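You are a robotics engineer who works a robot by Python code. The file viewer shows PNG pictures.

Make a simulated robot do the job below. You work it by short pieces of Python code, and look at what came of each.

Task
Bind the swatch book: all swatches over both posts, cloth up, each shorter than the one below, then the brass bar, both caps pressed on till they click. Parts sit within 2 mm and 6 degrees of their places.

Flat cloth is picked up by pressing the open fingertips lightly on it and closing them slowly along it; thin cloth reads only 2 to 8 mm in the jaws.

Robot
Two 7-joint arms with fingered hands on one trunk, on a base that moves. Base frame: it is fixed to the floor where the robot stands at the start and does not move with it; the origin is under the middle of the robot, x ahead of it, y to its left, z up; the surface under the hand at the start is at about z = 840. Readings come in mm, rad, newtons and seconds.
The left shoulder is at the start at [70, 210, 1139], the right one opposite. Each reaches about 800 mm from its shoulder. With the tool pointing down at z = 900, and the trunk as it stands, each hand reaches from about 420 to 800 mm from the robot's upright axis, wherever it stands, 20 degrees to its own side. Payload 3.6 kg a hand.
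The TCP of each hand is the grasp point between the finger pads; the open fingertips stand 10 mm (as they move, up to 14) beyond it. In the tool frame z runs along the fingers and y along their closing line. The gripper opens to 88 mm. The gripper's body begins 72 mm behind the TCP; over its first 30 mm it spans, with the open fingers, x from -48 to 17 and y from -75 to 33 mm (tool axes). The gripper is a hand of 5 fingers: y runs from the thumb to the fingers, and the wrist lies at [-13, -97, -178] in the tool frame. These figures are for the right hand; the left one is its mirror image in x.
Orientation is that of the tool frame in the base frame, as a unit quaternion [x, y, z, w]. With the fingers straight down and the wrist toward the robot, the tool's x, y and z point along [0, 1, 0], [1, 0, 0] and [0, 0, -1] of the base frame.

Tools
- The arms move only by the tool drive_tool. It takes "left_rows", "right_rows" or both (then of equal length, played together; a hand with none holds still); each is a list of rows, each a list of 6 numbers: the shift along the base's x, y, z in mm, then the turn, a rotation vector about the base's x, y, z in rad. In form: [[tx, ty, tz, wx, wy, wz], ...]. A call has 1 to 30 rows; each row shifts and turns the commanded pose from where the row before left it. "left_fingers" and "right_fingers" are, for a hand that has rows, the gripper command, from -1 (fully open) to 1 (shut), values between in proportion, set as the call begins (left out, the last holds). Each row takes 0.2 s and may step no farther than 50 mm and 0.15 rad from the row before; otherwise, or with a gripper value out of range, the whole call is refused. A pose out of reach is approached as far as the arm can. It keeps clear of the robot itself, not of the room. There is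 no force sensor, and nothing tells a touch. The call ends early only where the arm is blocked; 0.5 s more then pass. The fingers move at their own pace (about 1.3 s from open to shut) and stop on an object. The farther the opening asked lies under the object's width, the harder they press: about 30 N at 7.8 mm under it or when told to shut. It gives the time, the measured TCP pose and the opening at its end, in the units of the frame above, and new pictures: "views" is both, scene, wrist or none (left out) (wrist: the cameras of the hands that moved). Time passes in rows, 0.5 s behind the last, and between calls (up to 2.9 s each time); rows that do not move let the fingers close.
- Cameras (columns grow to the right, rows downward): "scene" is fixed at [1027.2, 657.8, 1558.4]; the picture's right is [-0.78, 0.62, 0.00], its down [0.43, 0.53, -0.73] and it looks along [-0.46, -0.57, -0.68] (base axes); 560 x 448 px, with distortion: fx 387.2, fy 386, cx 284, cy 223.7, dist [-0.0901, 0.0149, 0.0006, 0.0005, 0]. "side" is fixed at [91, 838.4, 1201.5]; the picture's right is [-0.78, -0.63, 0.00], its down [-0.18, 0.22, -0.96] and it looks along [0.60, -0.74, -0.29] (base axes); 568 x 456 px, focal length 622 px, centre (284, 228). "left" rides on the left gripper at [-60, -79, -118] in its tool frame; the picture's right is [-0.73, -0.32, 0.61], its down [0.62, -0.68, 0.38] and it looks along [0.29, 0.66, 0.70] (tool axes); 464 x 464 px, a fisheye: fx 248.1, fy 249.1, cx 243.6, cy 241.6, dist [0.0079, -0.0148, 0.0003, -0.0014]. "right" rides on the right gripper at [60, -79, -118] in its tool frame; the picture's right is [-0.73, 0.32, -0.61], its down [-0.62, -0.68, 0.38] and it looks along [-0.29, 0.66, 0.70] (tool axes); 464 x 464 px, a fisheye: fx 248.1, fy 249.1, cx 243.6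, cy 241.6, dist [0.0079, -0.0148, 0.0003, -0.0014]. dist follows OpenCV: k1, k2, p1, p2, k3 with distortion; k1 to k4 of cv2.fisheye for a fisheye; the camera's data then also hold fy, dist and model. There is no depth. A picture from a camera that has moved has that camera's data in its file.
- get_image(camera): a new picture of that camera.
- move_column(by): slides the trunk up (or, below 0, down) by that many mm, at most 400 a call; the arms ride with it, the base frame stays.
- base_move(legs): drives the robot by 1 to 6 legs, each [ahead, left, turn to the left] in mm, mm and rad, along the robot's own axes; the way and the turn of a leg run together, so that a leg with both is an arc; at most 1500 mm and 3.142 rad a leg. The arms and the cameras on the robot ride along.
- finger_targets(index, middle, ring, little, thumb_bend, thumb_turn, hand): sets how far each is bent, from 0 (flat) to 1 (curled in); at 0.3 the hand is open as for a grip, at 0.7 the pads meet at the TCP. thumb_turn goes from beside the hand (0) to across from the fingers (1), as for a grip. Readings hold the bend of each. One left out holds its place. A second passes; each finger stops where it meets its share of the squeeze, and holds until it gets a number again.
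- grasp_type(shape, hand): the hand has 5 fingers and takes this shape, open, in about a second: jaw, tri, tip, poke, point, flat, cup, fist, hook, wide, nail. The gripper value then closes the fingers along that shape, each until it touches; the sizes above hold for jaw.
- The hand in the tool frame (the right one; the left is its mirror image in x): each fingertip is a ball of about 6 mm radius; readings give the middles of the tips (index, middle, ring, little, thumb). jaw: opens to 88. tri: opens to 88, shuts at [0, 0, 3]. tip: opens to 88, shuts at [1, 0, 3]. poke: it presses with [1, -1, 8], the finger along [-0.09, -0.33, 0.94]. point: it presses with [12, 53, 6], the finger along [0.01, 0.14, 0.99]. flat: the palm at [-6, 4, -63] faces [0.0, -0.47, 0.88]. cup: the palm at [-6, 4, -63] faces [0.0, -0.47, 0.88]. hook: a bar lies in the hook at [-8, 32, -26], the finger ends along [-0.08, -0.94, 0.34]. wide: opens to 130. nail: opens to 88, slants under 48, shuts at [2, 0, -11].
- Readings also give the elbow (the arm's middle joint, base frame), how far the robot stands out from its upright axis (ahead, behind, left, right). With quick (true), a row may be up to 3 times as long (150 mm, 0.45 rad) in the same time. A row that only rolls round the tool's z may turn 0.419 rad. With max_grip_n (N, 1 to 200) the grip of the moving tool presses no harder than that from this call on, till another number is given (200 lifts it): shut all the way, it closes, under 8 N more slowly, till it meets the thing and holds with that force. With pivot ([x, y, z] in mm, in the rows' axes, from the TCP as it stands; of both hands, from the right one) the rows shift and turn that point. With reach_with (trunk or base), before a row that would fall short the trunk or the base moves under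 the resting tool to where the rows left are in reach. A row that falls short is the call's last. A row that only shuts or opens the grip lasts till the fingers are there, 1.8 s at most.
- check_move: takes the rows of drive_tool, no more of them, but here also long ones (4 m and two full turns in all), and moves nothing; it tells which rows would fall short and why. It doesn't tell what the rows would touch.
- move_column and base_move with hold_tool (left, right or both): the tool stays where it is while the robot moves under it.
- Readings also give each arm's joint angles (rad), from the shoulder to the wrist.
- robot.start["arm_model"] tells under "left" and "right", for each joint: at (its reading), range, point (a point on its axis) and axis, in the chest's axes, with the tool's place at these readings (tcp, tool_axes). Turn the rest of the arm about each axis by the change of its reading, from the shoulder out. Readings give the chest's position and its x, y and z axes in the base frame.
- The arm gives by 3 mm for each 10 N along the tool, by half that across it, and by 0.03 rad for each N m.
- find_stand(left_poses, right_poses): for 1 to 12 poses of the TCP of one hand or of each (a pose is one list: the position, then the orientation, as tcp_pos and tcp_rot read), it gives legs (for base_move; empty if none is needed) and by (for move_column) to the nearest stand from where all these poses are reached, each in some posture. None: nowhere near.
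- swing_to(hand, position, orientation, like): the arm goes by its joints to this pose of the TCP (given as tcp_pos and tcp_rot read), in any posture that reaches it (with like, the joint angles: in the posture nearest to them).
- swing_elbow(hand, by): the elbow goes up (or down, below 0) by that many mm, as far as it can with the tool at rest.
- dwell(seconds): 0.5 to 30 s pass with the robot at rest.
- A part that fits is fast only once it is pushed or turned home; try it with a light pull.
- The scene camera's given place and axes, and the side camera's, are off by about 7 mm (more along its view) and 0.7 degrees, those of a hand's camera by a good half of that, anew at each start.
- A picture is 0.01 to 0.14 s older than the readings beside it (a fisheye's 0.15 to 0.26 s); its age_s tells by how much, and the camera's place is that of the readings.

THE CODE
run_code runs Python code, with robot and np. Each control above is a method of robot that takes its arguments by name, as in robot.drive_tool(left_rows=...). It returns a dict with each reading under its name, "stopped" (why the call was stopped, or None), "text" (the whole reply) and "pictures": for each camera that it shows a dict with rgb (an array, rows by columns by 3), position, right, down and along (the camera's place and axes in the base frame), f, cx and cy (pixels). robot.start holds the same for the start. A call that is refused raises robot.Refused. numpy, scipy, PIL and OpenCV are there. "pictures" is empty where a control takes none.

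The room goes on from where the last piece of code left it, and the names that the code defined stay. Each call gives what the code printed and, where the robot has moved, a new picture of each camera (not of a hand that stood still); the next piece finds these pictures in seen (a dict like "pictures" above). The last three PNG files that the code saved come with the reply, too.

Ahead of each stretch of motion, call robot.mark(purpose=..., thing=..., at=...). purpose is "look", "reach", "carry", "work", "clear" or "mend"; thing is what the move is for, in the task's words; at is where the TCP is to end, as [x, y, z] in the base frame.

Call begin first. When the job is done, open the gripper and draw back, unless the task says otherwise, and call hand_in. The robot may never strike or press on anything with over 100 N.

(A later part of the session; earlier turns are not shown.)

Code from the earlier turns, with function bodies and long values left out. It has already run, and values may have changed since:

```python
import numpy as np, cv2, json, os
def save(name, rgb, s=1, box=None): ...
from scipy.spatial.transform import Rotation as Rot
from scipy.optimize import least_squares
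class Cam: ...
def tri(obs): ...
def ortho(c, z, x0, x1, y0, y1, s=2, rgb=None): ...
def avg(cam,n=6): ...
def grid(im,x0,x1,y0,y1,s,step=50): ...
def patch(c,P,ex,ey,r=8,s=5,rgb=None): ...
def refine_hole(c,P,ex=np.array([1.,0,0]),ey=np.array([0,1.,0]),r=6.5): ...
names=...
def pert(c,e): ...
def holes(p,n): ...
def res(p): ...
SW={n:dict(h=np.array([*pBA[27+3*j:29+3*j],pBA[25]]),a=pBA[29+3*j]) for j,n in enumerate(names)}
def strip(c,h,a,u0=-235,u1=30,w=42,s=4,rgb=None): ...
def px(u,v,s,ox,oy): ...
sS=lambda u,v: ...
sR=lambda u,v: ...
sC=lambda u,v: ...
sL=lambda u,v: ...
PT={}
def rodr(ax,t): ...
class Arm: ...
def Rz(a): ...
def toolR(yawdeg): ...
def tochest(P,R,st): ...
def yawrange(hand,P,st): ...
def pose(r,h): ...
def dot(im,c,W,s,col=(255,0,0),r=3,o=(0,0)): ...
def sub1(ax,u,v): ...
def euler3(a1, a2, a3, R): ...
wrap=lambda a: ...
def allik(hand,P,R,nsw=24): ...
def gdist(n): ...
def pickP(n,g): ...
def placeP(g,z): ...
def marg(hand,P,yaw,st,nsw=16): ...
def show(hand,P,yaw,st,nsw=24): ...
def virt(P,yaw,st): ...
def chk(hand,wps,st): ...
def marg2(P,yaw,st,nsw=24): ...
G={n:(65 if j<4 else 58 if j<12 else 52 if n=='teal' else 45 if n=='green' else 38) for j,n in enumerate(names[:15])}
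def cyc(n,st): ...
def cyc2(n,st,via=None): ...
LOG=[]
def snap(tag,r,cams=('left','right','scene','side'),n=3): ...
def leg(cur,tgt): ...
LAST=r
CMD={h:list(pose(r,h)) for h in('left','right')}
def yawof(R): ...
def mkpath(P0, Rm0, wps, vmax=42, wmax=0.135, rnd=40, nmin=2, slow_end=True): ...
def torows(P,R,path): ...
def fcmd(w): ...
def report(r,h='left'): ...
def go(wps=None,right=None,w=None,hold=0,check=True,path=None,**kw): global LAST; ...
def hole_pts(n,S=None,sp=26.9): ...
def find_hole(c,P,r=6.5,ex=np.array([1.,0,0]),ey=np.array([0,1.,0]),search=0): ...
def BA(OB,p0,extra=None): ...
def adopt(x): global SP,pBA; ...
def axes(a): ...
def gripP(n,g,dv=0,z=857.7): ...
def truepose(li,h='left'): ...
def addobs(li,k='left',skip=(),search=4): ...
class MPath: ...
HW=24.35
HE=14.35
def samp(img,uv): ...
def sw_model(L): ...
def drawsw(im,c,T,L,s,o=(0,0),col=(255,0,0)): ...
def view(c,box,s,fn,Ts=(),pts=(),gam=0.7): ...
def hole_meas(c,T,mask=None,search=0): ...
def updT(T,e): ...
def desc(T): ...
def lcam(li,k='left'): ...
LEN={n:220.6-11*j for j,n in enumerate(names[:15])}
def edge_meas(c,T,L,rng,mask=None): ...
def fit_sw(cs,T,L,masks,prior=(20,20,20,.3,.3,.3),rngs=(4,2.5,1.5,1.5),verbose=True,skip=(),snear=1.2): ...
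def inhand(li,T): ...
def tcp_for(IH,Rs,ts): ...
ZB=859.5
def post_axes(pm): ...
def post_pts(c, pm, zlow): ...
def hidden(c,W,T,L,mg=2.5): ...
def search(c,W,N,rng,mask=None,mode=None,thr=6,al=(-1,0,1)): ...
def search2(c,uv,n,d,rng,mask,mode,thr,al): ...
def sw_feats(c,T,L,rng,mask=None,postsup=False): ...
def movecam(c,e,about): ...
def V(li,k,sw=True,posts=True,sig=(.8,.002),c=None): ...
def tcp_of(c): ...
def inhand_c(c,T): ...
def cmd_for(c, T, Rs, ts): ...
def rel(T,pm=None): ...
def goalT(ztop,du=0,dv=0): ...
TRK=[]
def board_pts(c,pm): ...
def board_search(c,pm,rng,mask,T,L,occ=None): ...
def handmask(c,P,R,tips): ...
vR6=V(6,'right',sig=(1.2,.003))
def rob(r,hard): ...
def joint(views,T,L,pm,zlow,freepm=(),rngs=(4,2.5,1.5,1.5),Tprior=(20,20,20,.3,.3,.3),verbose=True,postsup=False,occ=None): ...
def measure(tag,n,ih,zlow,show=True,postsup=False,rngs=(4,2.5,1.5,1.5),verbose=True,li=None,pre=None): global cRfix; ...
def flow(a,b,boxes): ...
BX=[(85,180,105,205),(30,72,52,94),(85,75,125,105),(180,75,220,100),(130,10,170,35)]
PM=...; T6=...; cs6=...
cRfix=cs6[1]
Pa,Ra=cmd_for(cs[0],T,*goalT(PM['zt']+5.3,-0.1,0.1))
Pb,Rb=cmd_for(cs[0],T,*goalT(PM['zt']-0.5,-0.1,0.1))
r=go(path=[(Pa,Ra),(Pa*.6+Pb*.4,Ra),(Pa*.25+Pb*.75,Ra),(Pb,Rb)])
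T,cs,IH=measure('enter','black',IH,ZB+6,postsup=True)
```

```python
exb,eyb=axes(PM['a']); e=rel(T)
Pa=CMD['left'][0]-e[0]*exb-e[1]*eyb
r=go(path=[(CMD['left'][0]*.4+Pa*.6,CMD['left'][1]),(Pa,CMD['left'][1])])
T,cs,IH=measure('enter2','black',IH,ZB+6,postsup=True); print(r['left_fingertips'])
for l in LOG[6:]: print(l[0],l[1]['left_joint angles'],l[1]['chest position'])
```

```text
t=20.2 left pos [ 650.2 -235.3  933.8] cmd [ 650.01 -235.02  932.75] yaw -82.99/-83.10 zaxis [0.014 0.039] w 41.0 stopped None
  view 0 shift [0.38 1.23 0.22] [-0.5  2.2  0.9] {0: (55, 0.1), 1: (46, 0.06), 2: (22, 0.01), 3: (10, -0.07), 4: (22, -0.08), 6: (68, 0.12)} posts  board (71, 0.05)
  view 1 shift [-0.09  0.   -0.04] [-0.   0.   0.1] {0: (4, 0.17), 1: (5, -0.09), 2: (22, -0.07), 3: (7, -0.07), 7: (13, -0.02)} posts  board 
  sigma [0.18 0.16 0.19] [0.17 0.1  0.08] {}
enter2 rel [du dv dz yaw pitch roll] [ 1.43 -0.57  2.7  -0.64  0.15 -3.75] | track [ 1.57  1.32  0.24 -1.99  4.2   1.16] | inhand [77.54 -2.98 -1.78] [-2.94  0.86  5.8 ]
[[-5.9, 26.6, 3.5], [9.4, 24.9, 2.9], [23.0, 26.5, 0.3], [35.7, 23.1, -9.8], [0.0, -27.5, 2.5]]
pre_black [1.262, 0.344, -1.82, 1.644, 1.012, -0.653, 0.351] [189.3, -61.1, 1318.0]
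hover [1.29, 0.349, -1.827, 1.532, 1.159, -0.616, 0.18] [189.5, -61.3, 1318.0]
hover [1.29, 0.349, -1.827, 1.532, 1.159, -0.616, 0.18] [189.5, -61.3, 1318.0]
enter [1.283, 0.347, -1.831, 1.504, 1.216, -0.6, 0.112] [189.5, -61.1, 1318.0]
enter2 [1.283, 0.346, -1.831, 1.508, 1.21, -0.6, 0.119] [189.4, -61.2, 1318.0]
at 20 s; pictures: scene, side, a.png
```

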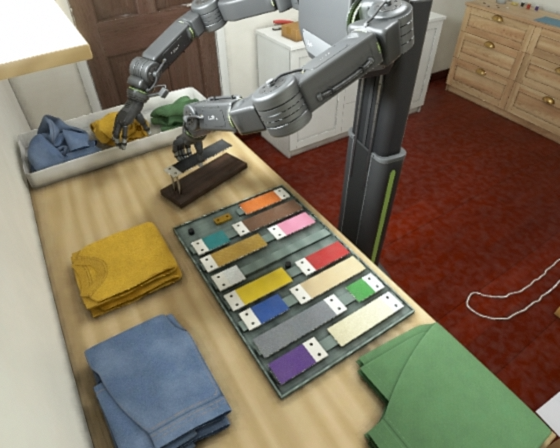

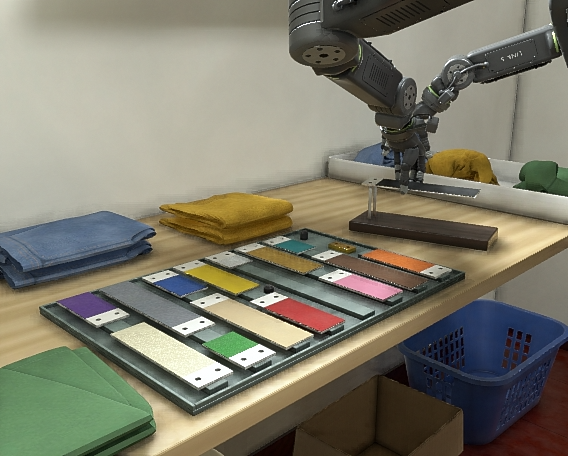

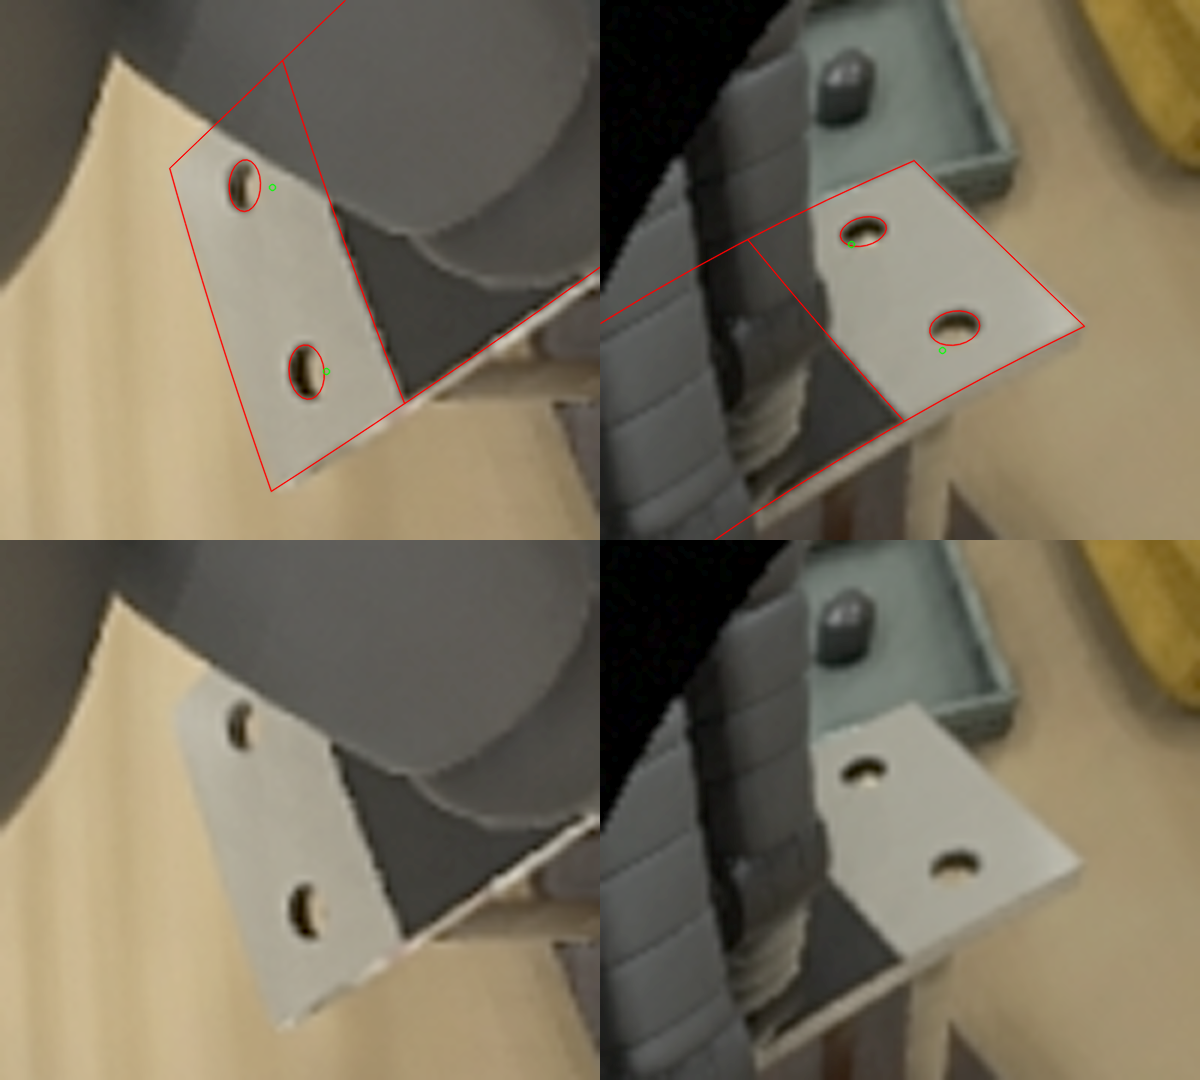

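```python
ED=np.array([0.36,0.61,-0.09,-2.6,3.7,1.2])
def cmd_abs(ih,Rs,ts,e):
    P,R=tcp_for(ih,Rs,ts); return P-e[:3],Rot.from_rotvec(-e[3:]/1e3).as_matrix()@R
robot.mark(purpose='mend',thing='black swatch onto the posts',at=[650,-235,866])
Pa,Ra=cmd_abs(IH,*goalT(PM['zt']+13),ED); Pb,Rb=cmd_abs(IH,*goalT(PM['zt']+5.2),ED)
print(Pa,CMD['left'][0])
Rm=Rot.from_rotvec(Rot.from_matrix(Ra@CMD['left'][1].T).as_rotvec()*.5).as_matrix()@CMD['left'][1]
r=go(path=[(CMD['left'][0]*.5+Pa*.5,Rm),(Pa,Ra),(Pa*.5+Pb*.5,Ra),(Pb,Rb)])
T,cs,IH=measure('hover2','black',IH,ZB+6); print(r['left_fingertips'],r['left_joint angles'])
```

```text
[ 649.805 -234.68   943.663] [ 650.009 -235.024  932.749]
t=21.7 left pos [ 650.1 -236.6  936.7] cmd [ 649.8  -234.68  935.86] yaw -82.61/-82.47 zaxis [0.001 0.106] w 40.7 stopped None
  view 0 shift [ 0.26 -0.54  0.15] [-2.1  1.1  0.6] {0: (56, 0.12), 1: (45, 0.08), 2: (22, 0.11), 3: (9, -0.23), 4: (22, -0.04), 5: (31, 0.05), 6: (67, 0.12)} posts  board (85, 0.06)
  view 1 shift [-0.05 -0.05 -0.05] [-0. -0.  0.] {0: (3, 0.19), 1: (5, 0.23), 2: (22, 0.08), 3: (7, -0.26), 5: (27, 0.06), 7: (16, 0.28)} posts  board 
  sigma [0.16 0.14 0.17] [0.15 0.09 0.07] {}
hover2 rel [du dv dz yaw pitch roll] [-0.01 -1.4   4.42  0.29 -1.84 -0.64] | track [ 0.7  -0.73  0.81  2.28 -0.52 -1.45] | inhand [77.42 -2.96  0.28] [-3.16  3.02  6.66]
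[[-5.9, 26.6, 3.5], [9.4, 24.9, 2.9], [23.5, 28.2, 0.4], [34.7, 23.4, -9.8], [0.0, -27.5, 2.5]] [1.307, 0.309, -1.833, 1.485, 1.248, -0.679, 0.122]
at 22 s; pictures: scene, left, side, a.png
```

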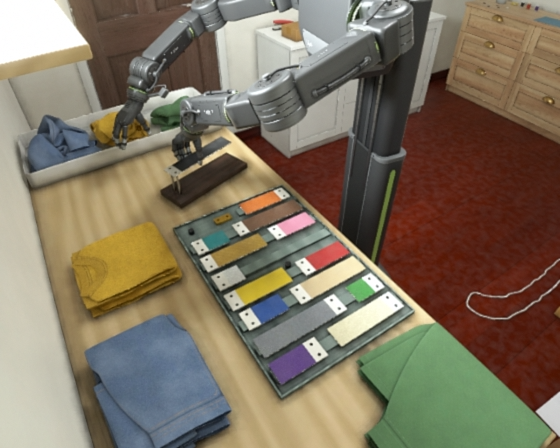

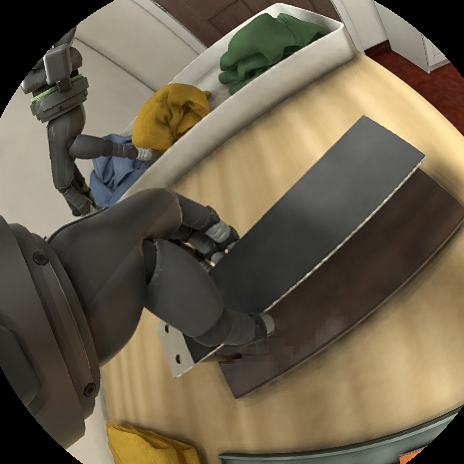

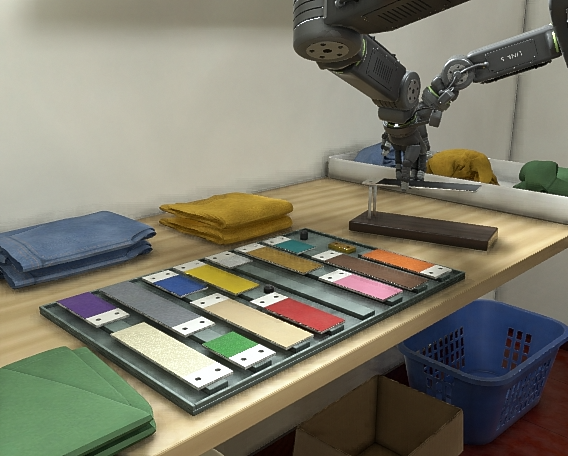

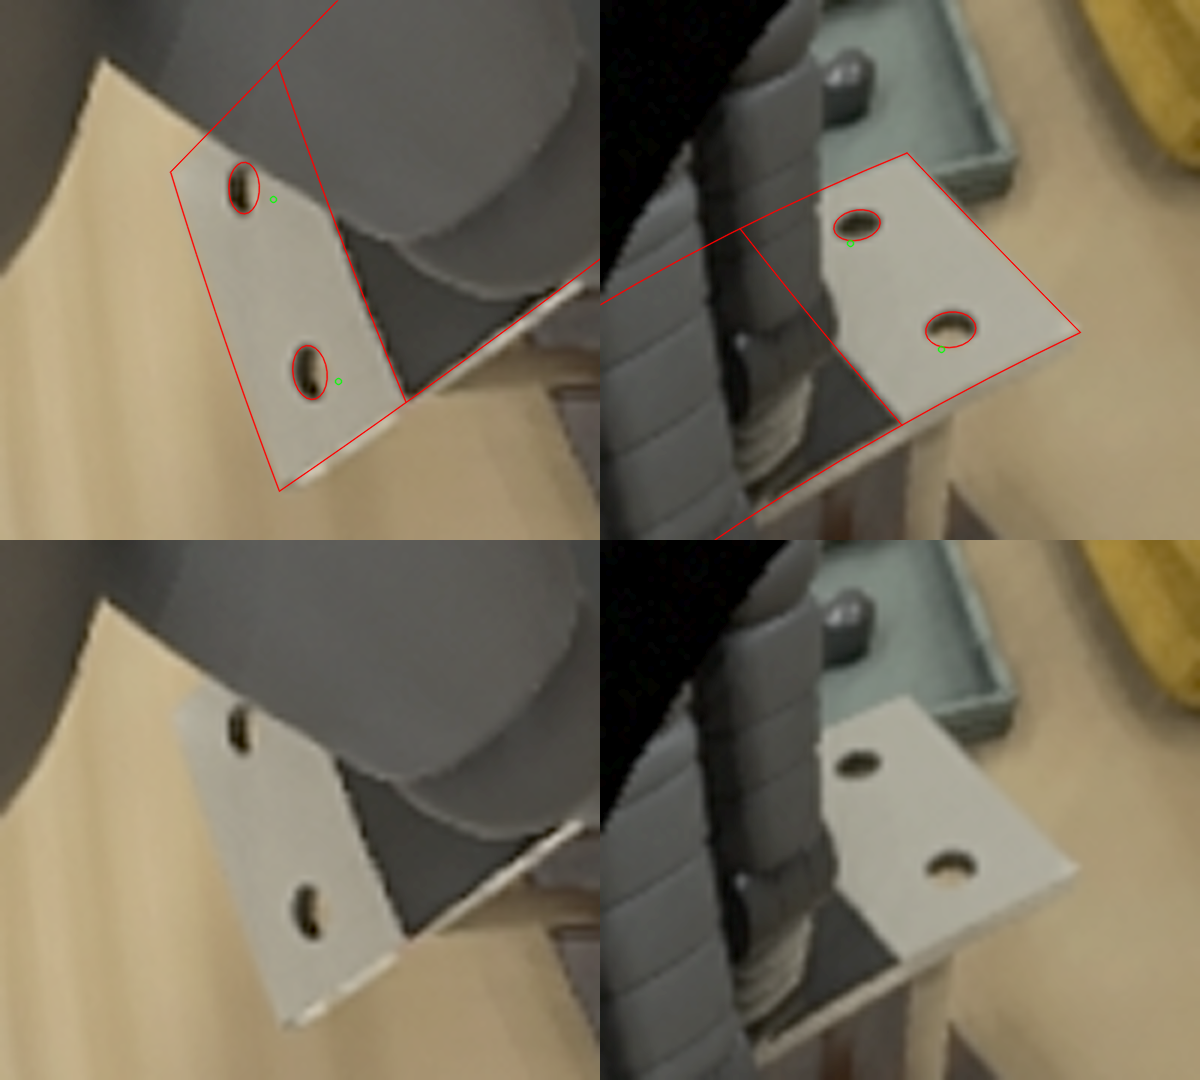

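```python
robot.mark(purpose='carry',thing='black swatch onto the posts',at=[650,-235,866])
P0c,R0c=CMD['left']; s=1.3*eyb
r=go(path=[(P0c+s+[0,0,-1],R0c),(P0c+s+[0,0,-4],R0c),(P0c+s+[0,0,-7],R0c),(P0c+s+[0,0,-10],R0c)])
T,cs,IH=measure('enter3','black',IH,ZB+6,postsup=True); print(r['left_fingertips'],r['left_joint angles'])
```

```text
t=23.0 left pos [ 649.4 -234.1  926.4] cmd [ 649.57 -233.4   925.86] yaw -82.61/-82.47 zaxis [0.001 0.106] w 39.3 stopped None
  view 0 shift [0.35 0.15 0.79] [-1.3  0.4 -0.6] {0: (55, 0.15), 1: (43, 0.04), 2: (21, 0.07), 3: (8, -0.24), 4: (22, -0.03), 6: (64, 0.05)} posts  board (80, 0.08)
  view 1 shift [-0.04 -0.04 -0.05] [-0. -0.  0.] {1: (5, 0.05), 2: (22, 0.01), 3: (7, -0.22), 7: (17, 0.15)} posts  board 
  sigma [0.19 0.15 0.22] [0.19 0.12 0.08] {}
enter3 rel [du dv dz yaw pitch roll] [-0.07 -0.   -9.82  1.04 -5.92 -4.17] | track [ 0.78 -0.83  1.47  0.85 -1.14 -1.67] | inhand [77.21 -2.65  5.21] [-3.47  7.16 10.04]
[[-5.1, 26.3, 3.5], [9.4, 24.9, 2.9], [23.5, 28.2, 0.4], [36.2, 21.7, -9.4], [0.0, -27.5, 2.5]] [1.302, 0.3, -1.859, 1.464, 1.25, -0.651, 0.122]
at 23 s; pictures: scene, left, side, a.png
```

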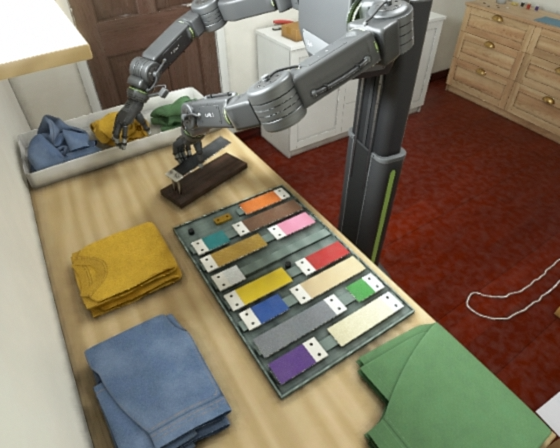

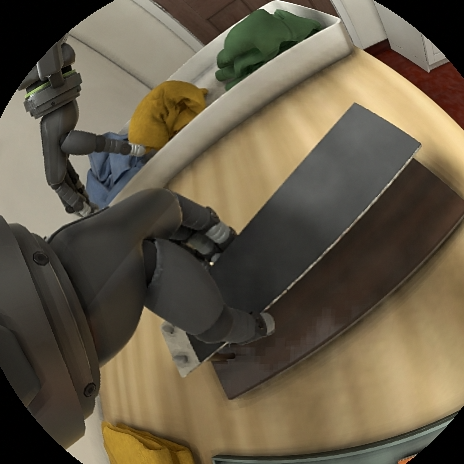

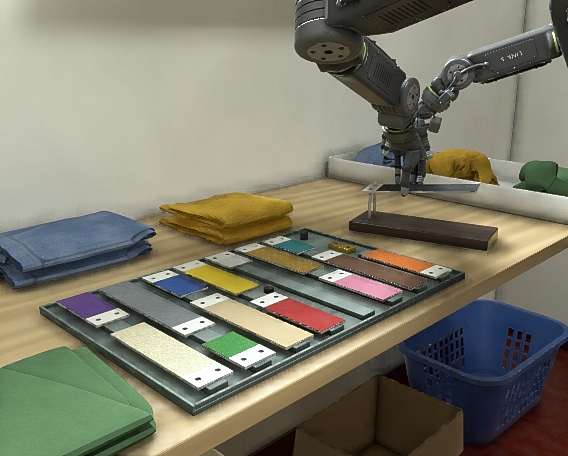

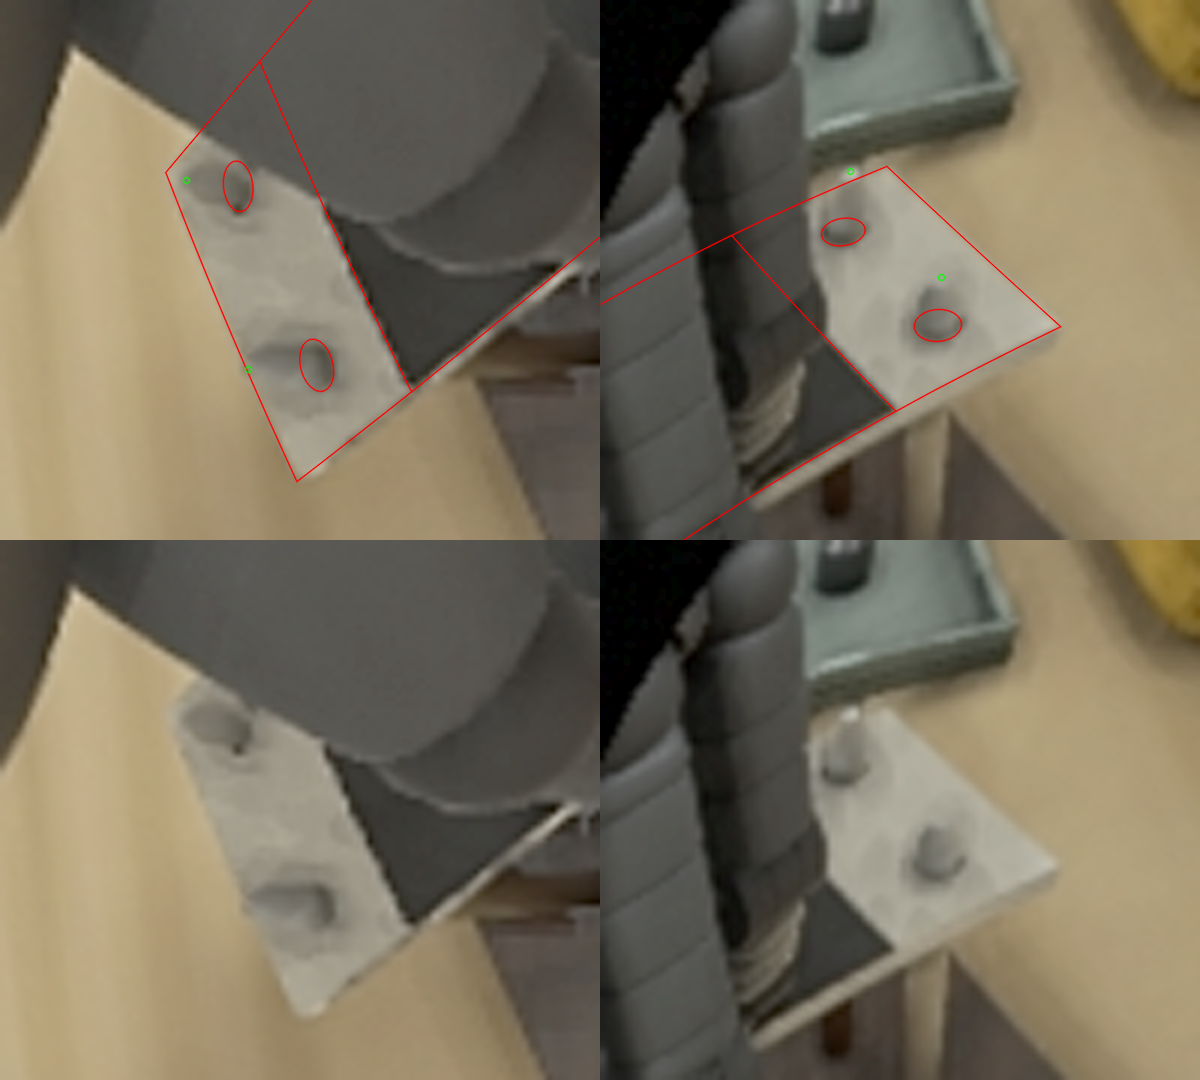

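```python
P0c,R0c=CMD['left']
r=go([(P0c+[0,0,-51.5],R0c)],vmax=11)
P,R=pose(r,'left'); print([(P+R@np.array(t)).round(1) for t in r['left_fingertips']])
T,cs,IH=measure('down','black',IH,ZB+6,postsup=True,rngs=(7,4,2.5,1.5,1.5)); print(r['left_fingertips'],r['left_joint angles'])
```

```text
t=24.8 left pos [ 649.8 -234.8  875.4] cmd [ 649.57 -233.4   874.36] yaw -82.61/-82.47 zaxis [0.001 0.106] w 39.3 stopped None
[array([ 648.1, -261. ,  869.1]), array([ 662.3, -257.9,  870. ]), array([ 676.7, -259.6,  872.4]), array([ 688.5, -252.6,  883. ]), array([ 646.3, -207.4,  875.8])]
  view 0 shift [2.8  0.25 0.21] [-1.1  1.5 -0.8] {0: (55, 0.16), 1: (36, 0.1), 2: (18, 0.05), 3: (7, -0.15), 4: (22, -0.06), 6: (68, -0.05)} posts  board (60, 0.06)
  view 1 shift [-0.09  0.02 -0.02] [-0.   0.   0.1] {0: (2, 0.67), 1: (6, 0.25), 2: (21, -0.08), 3: (8, -0.23), 7: (18, -0.13)} posts  board 
  sigma [0.19 0.14 0.21] [0.23 0.13 0.07] {}
down rel [du dv dz yaw pitch roll] [  0.24   0.32 -60.43   0.71  -5.28  -4.13] | track [ 1.76  0.26  1.57  2.71  0.5  -2.11] | inhand [76.41 -2.17  4.25] [-3.23  6.42 10.13]
[[-5.1, 26.3, 3.5], [9.4, 24.9, 2.9], [23.5, 28.2, 0.4], [36.2, 21.7, -9.4], [0.0, -27.5, 2.5]] [1.196, 0.251, -1.873, 1.323, 1.237, -0.574, 0.044]
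at 25 s; pictures: scene, left, side, a.png
```

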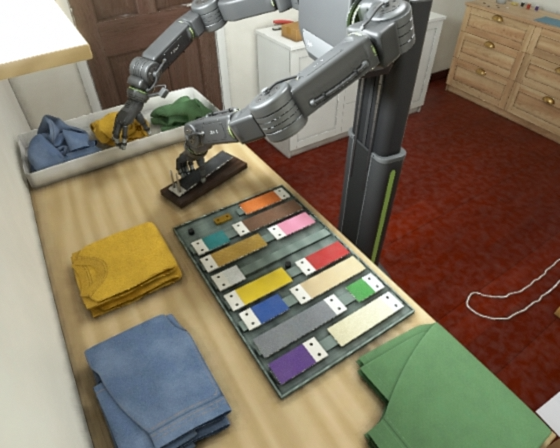

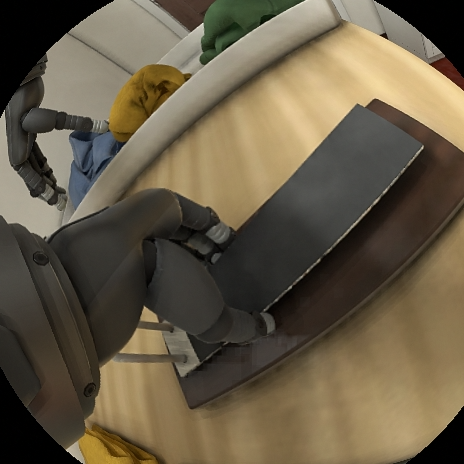

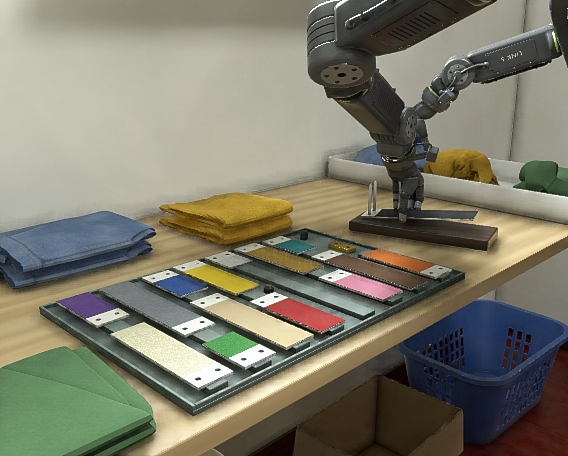

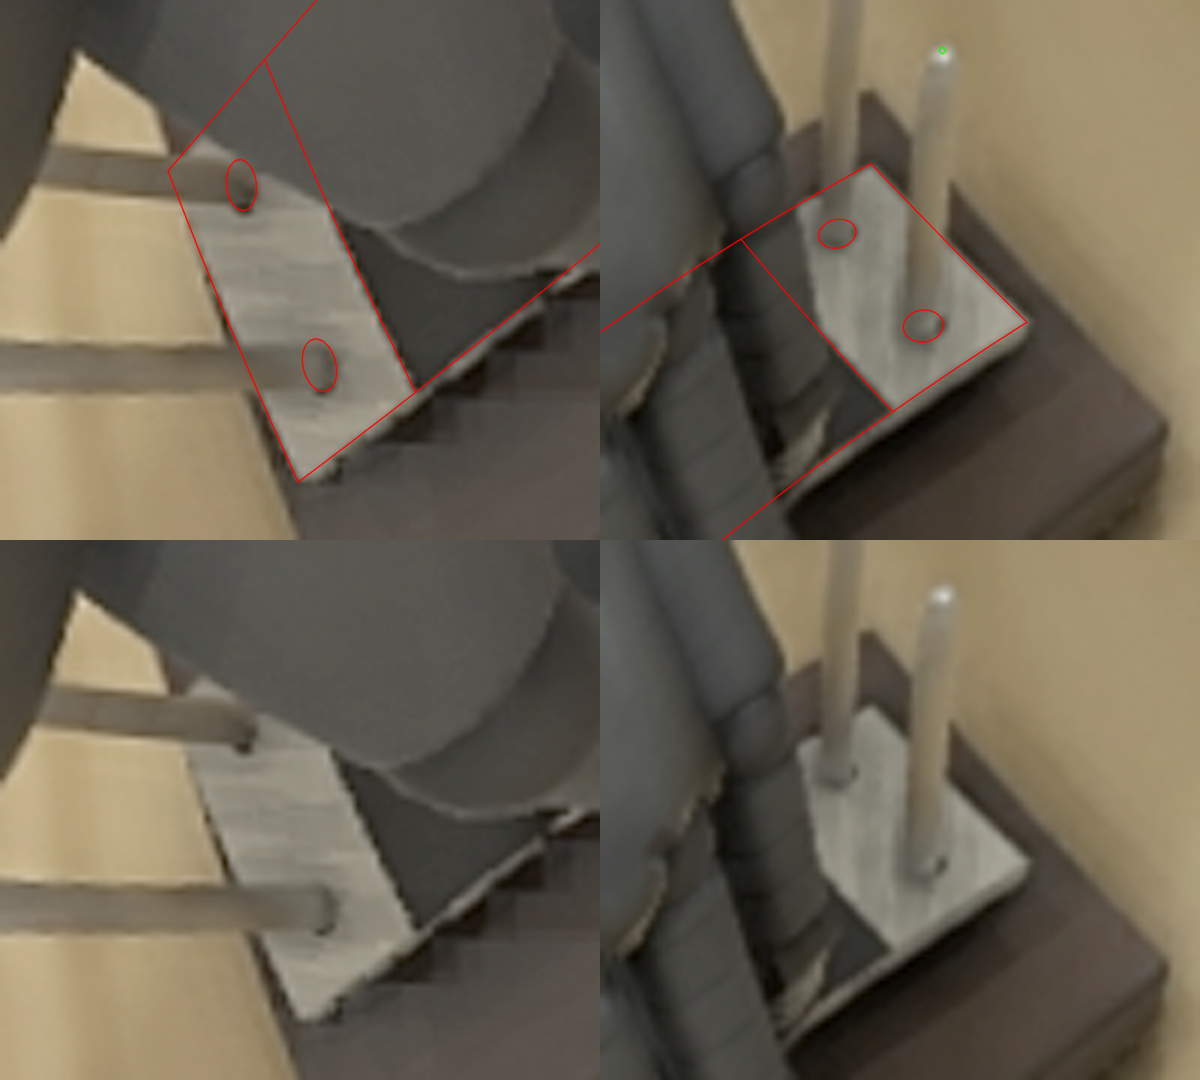

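```python
def clearance(n,g,dv,w,gone,z=859.3):
    # least sideways gap of each fingertip to its own swatch and to the others
    a=SW[n]['a']; ex,ey=axes(a); C=SW[n]['h']-g*ex+dv*ey; out=[]
    for tx,side in ((-4.5,-1),(8.7,-1),(23.1,-1),(0,1)):
        p=C+tx*ex+side*(w/2+6)*ey; best=(99,'')
        for m in names[:15]:
            if m in gone or m==n: continue
            fx,fy=axes(SW[m]['a']); u=(p-SW[m]['h'])@fx; v=(p-SW[m]['h'])@fy
            d=np.hypot(max(u-HE,-(LEN[m]-HE)-u,0),max(abs(v)-HW,0))-6; best=min(best,(round(float(d),1),m))
        for k in('cap1','cap2'): best=min(best,(round(float(np.linalg.norm((p-PT[k])[:2])-13.5),1),k))
        out.append(best)
    return out,'own',round(w/2-dv-HW,1),round(w/2+dv-HW,1)
for g in (70,76,82): print(g,clearance('grey',g,0,56,['black']))
robot.mark(purpose='clear',thing='black swatch',at=[650,-235,950])
r=go([],w=56,hold=1,check=False)
G['grey']=78; W=gripP('grey',78,0,859.3)
robot.mark(purpose='reach',thing='grey swatch',at=[float(v) for v in W])
P0c,R0c=CMD['left']
wp=[(P0c+[-4,0,85],-79),(np.array([690,130,975.]),10),(W+[0,-10,75],80),(W+[0,0,26],84.3)]
print(len(mkpath(*CMD['left'],wp,vmax=48,wmax=0.145)))
```

```text
70 ([(7.5, 'purple'), (3.5, 'cream'), (-1.4, 'cream'), (4.5, 'tan')], 'own', 3.6, 3.6)
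76 ([(2.1, 'purple'), (9.1, 'cream'), (-1.4, 'cream'), (9.4, 'tan')], 'own', 3.6, 3.6)
82 ([(-1.2, 'purple'), (8.6, 'purple'), (1.5, 'cream'), (8.3, 'blue')], 'own', 3.6, 3.6)
t=26.1 left pos [ 650.6 -235.9  876.6] cmd [ 649.57 -233.4   874.36] yaw -82.61/-82.47 zaxis [0.001 0.102] w 60.3 stopped None
23
at 26 s; pictures: scene, left, side
```

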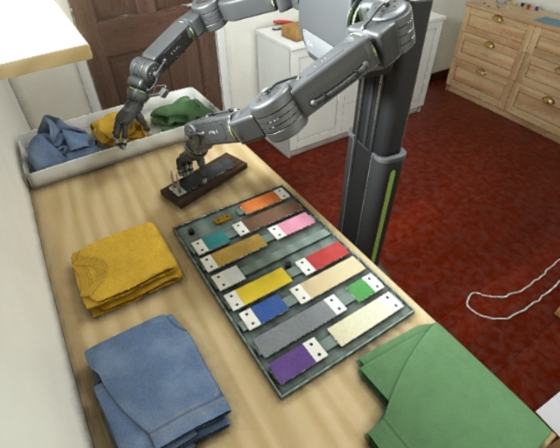

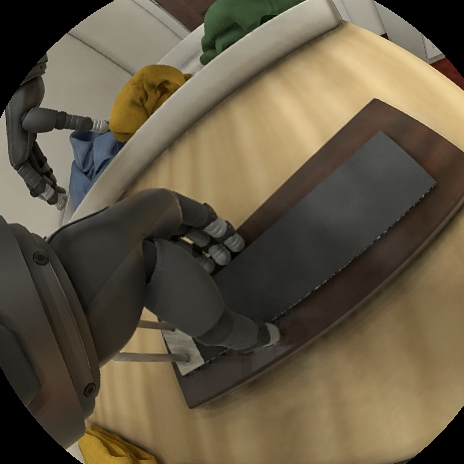

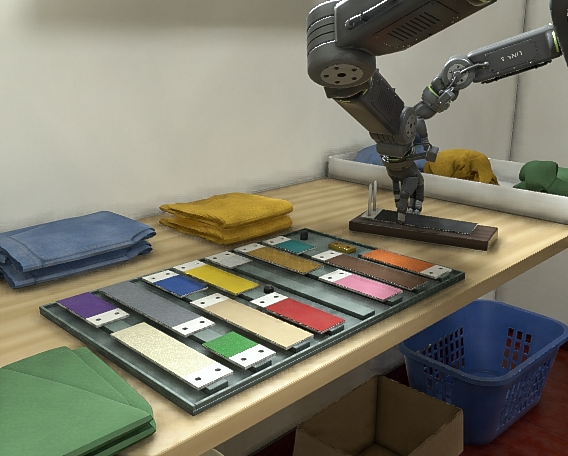

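```python
print(r['left_fingertips'])
snap('rel_black',r,('left','right')); li=len(LOG)-1
v=V(li,'left',sig=(1,.0015),posts=True); v['sw']=True
T,cs,_=joint([v],goalT(864),LEN['black'],PM,890,postsup=True,rngs=(6,4,2.5,1.5)); print(rel(T),T[1])
r=go(wp,vmax=48,wmax=0.145,w=52); print(r['left_fingertips'],r['left_joint angles'],r['left_elbow'])
d=snap('hover_grey',r); save('a.png',np.clip(255*(d['left']['rgb']/255.)**0.7,0,255),2.5)
```

```text
[[-5.1, 36.1, 4.7], [9.4, 34.3, 3.7], [23.3, 34.6, -0.2], [35.2, 35.0, -10.4], [0.1, -35.0, 2.8]]
  view 0 shift [ 0.65  0.22 -0.14] [-2.5  1.4  2.5] {0: (56, -0.17), 1: (43, 0.07), 2: (19, -0.14), 3: (6, -0.24), 4: (22, -0.03), 6: (68, 0.11)} posts (39, 0.1) board (87, 0.19)
  sigma [0.29 0.22 0.31] [0.37 0.21 0.11] {}
[ -0.446   0.235 -62.679  -2.282   0.528  -9.841] [ 726.171 -221.017  870.719]
t=32.0 left pos [718.2 343.2 885.2] cmd [716.44 341.43 885.3 ] yaw 84.16/84.30 zaxis [0.006 0.004] w 51.5 stopped None
[[-6.0, 32.6, 2.8], [9.1, 31.3, 3.1], [22.1, 33.1, -0.6], [36.0, 30.7, -9.5], [0.4, -33.4, 2.3]] [0.979, 1.204, -1.651, 1.501, 0.806, -1.335, 2.361] [488.1, 359.8, 1242.9]
at 32 s; pictures: scene, left, side, a.png
```

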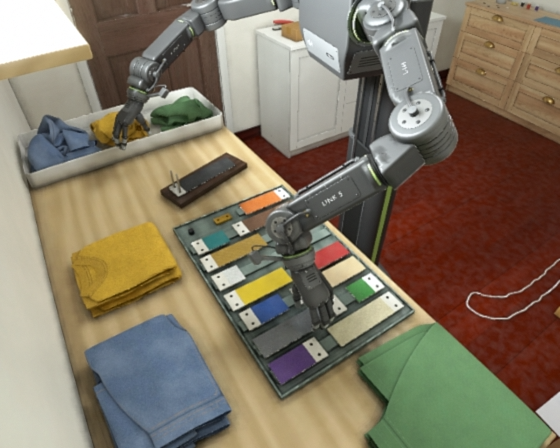

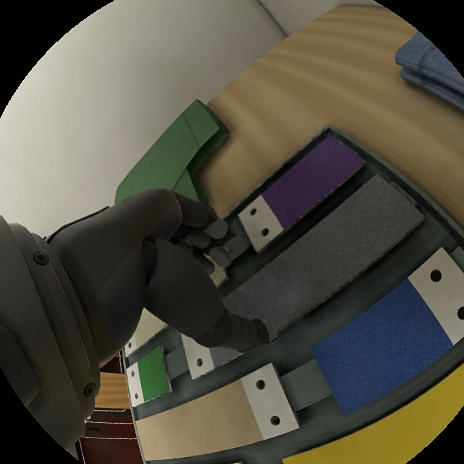

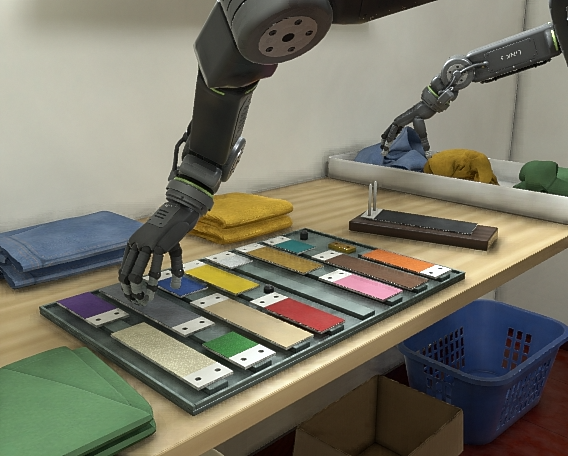

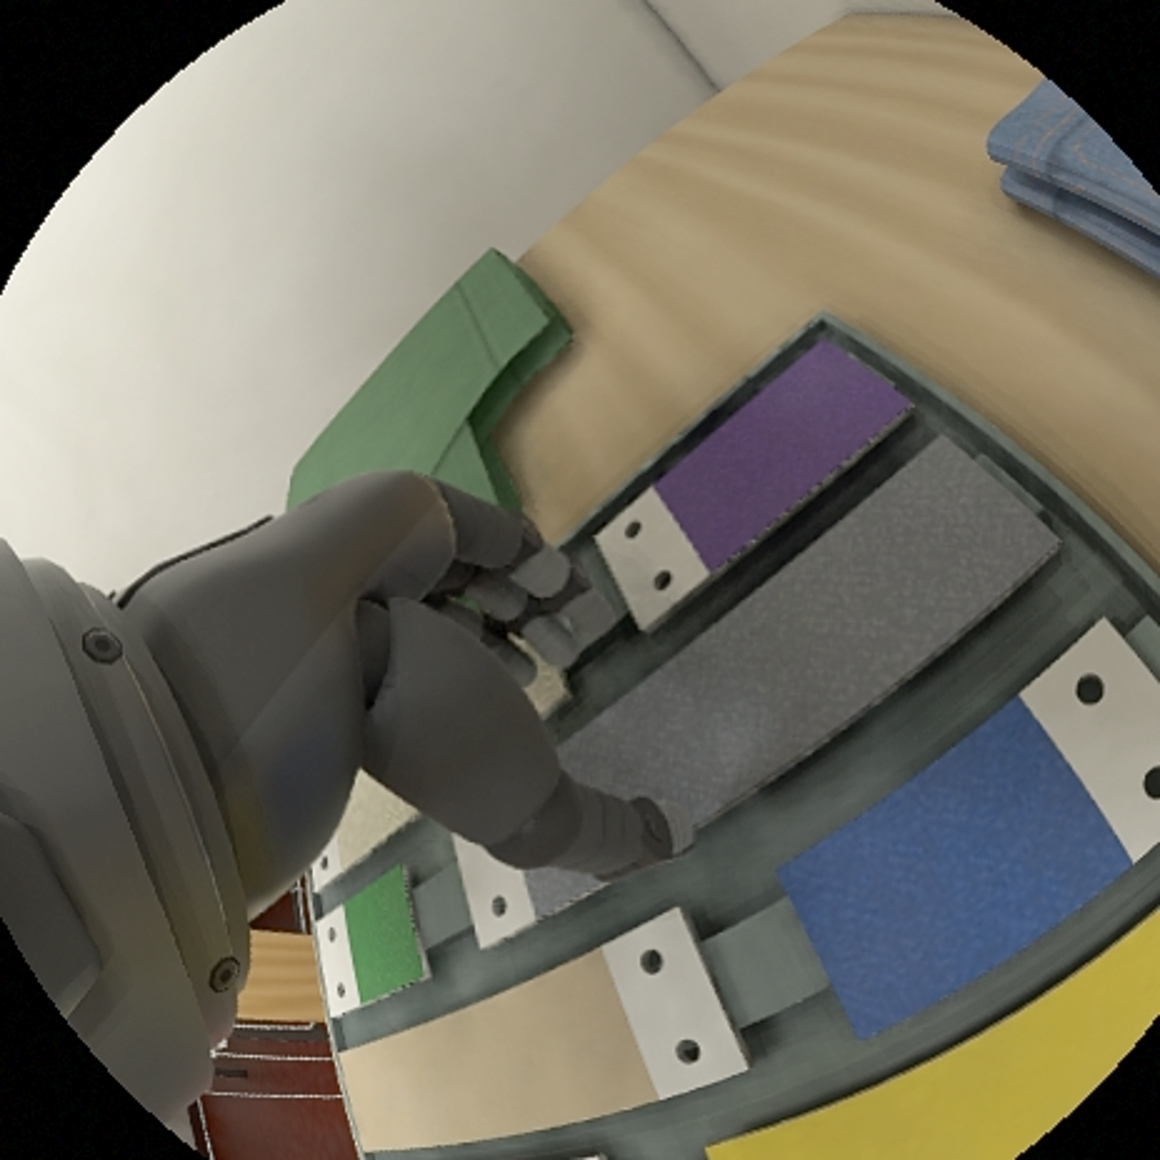

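```python
li=len(LOG)-1
def rcam(li,verbose=False):
    cr=cRfix.copy(); cr.rgb=LOG[li][2]['right']['rgb']; return cr
cr=rcam(li); Tg=goalT(864)
a=view(cr,(0,95,110,230),7,None,[(Tg,LEN['black'])]); b=view(cr,(0,95,110,230),7,None); save('a.png',np.concatenate([a,b],1))
a=view(lcam(li,'side'),(340,170,510,255),8,None,[(Tg,LEN['black'])]); b=view(lcam(li,'side'),(340,170,510,255),8,None); save('b.png',np.concatenate([a,b],0))
view(lcam(li-1),(100,170,464,420),3.5,'c.png',[(T,LEN['black'])])
```

```text
at 32 s; pictures: a.png, b.png, c.png
```

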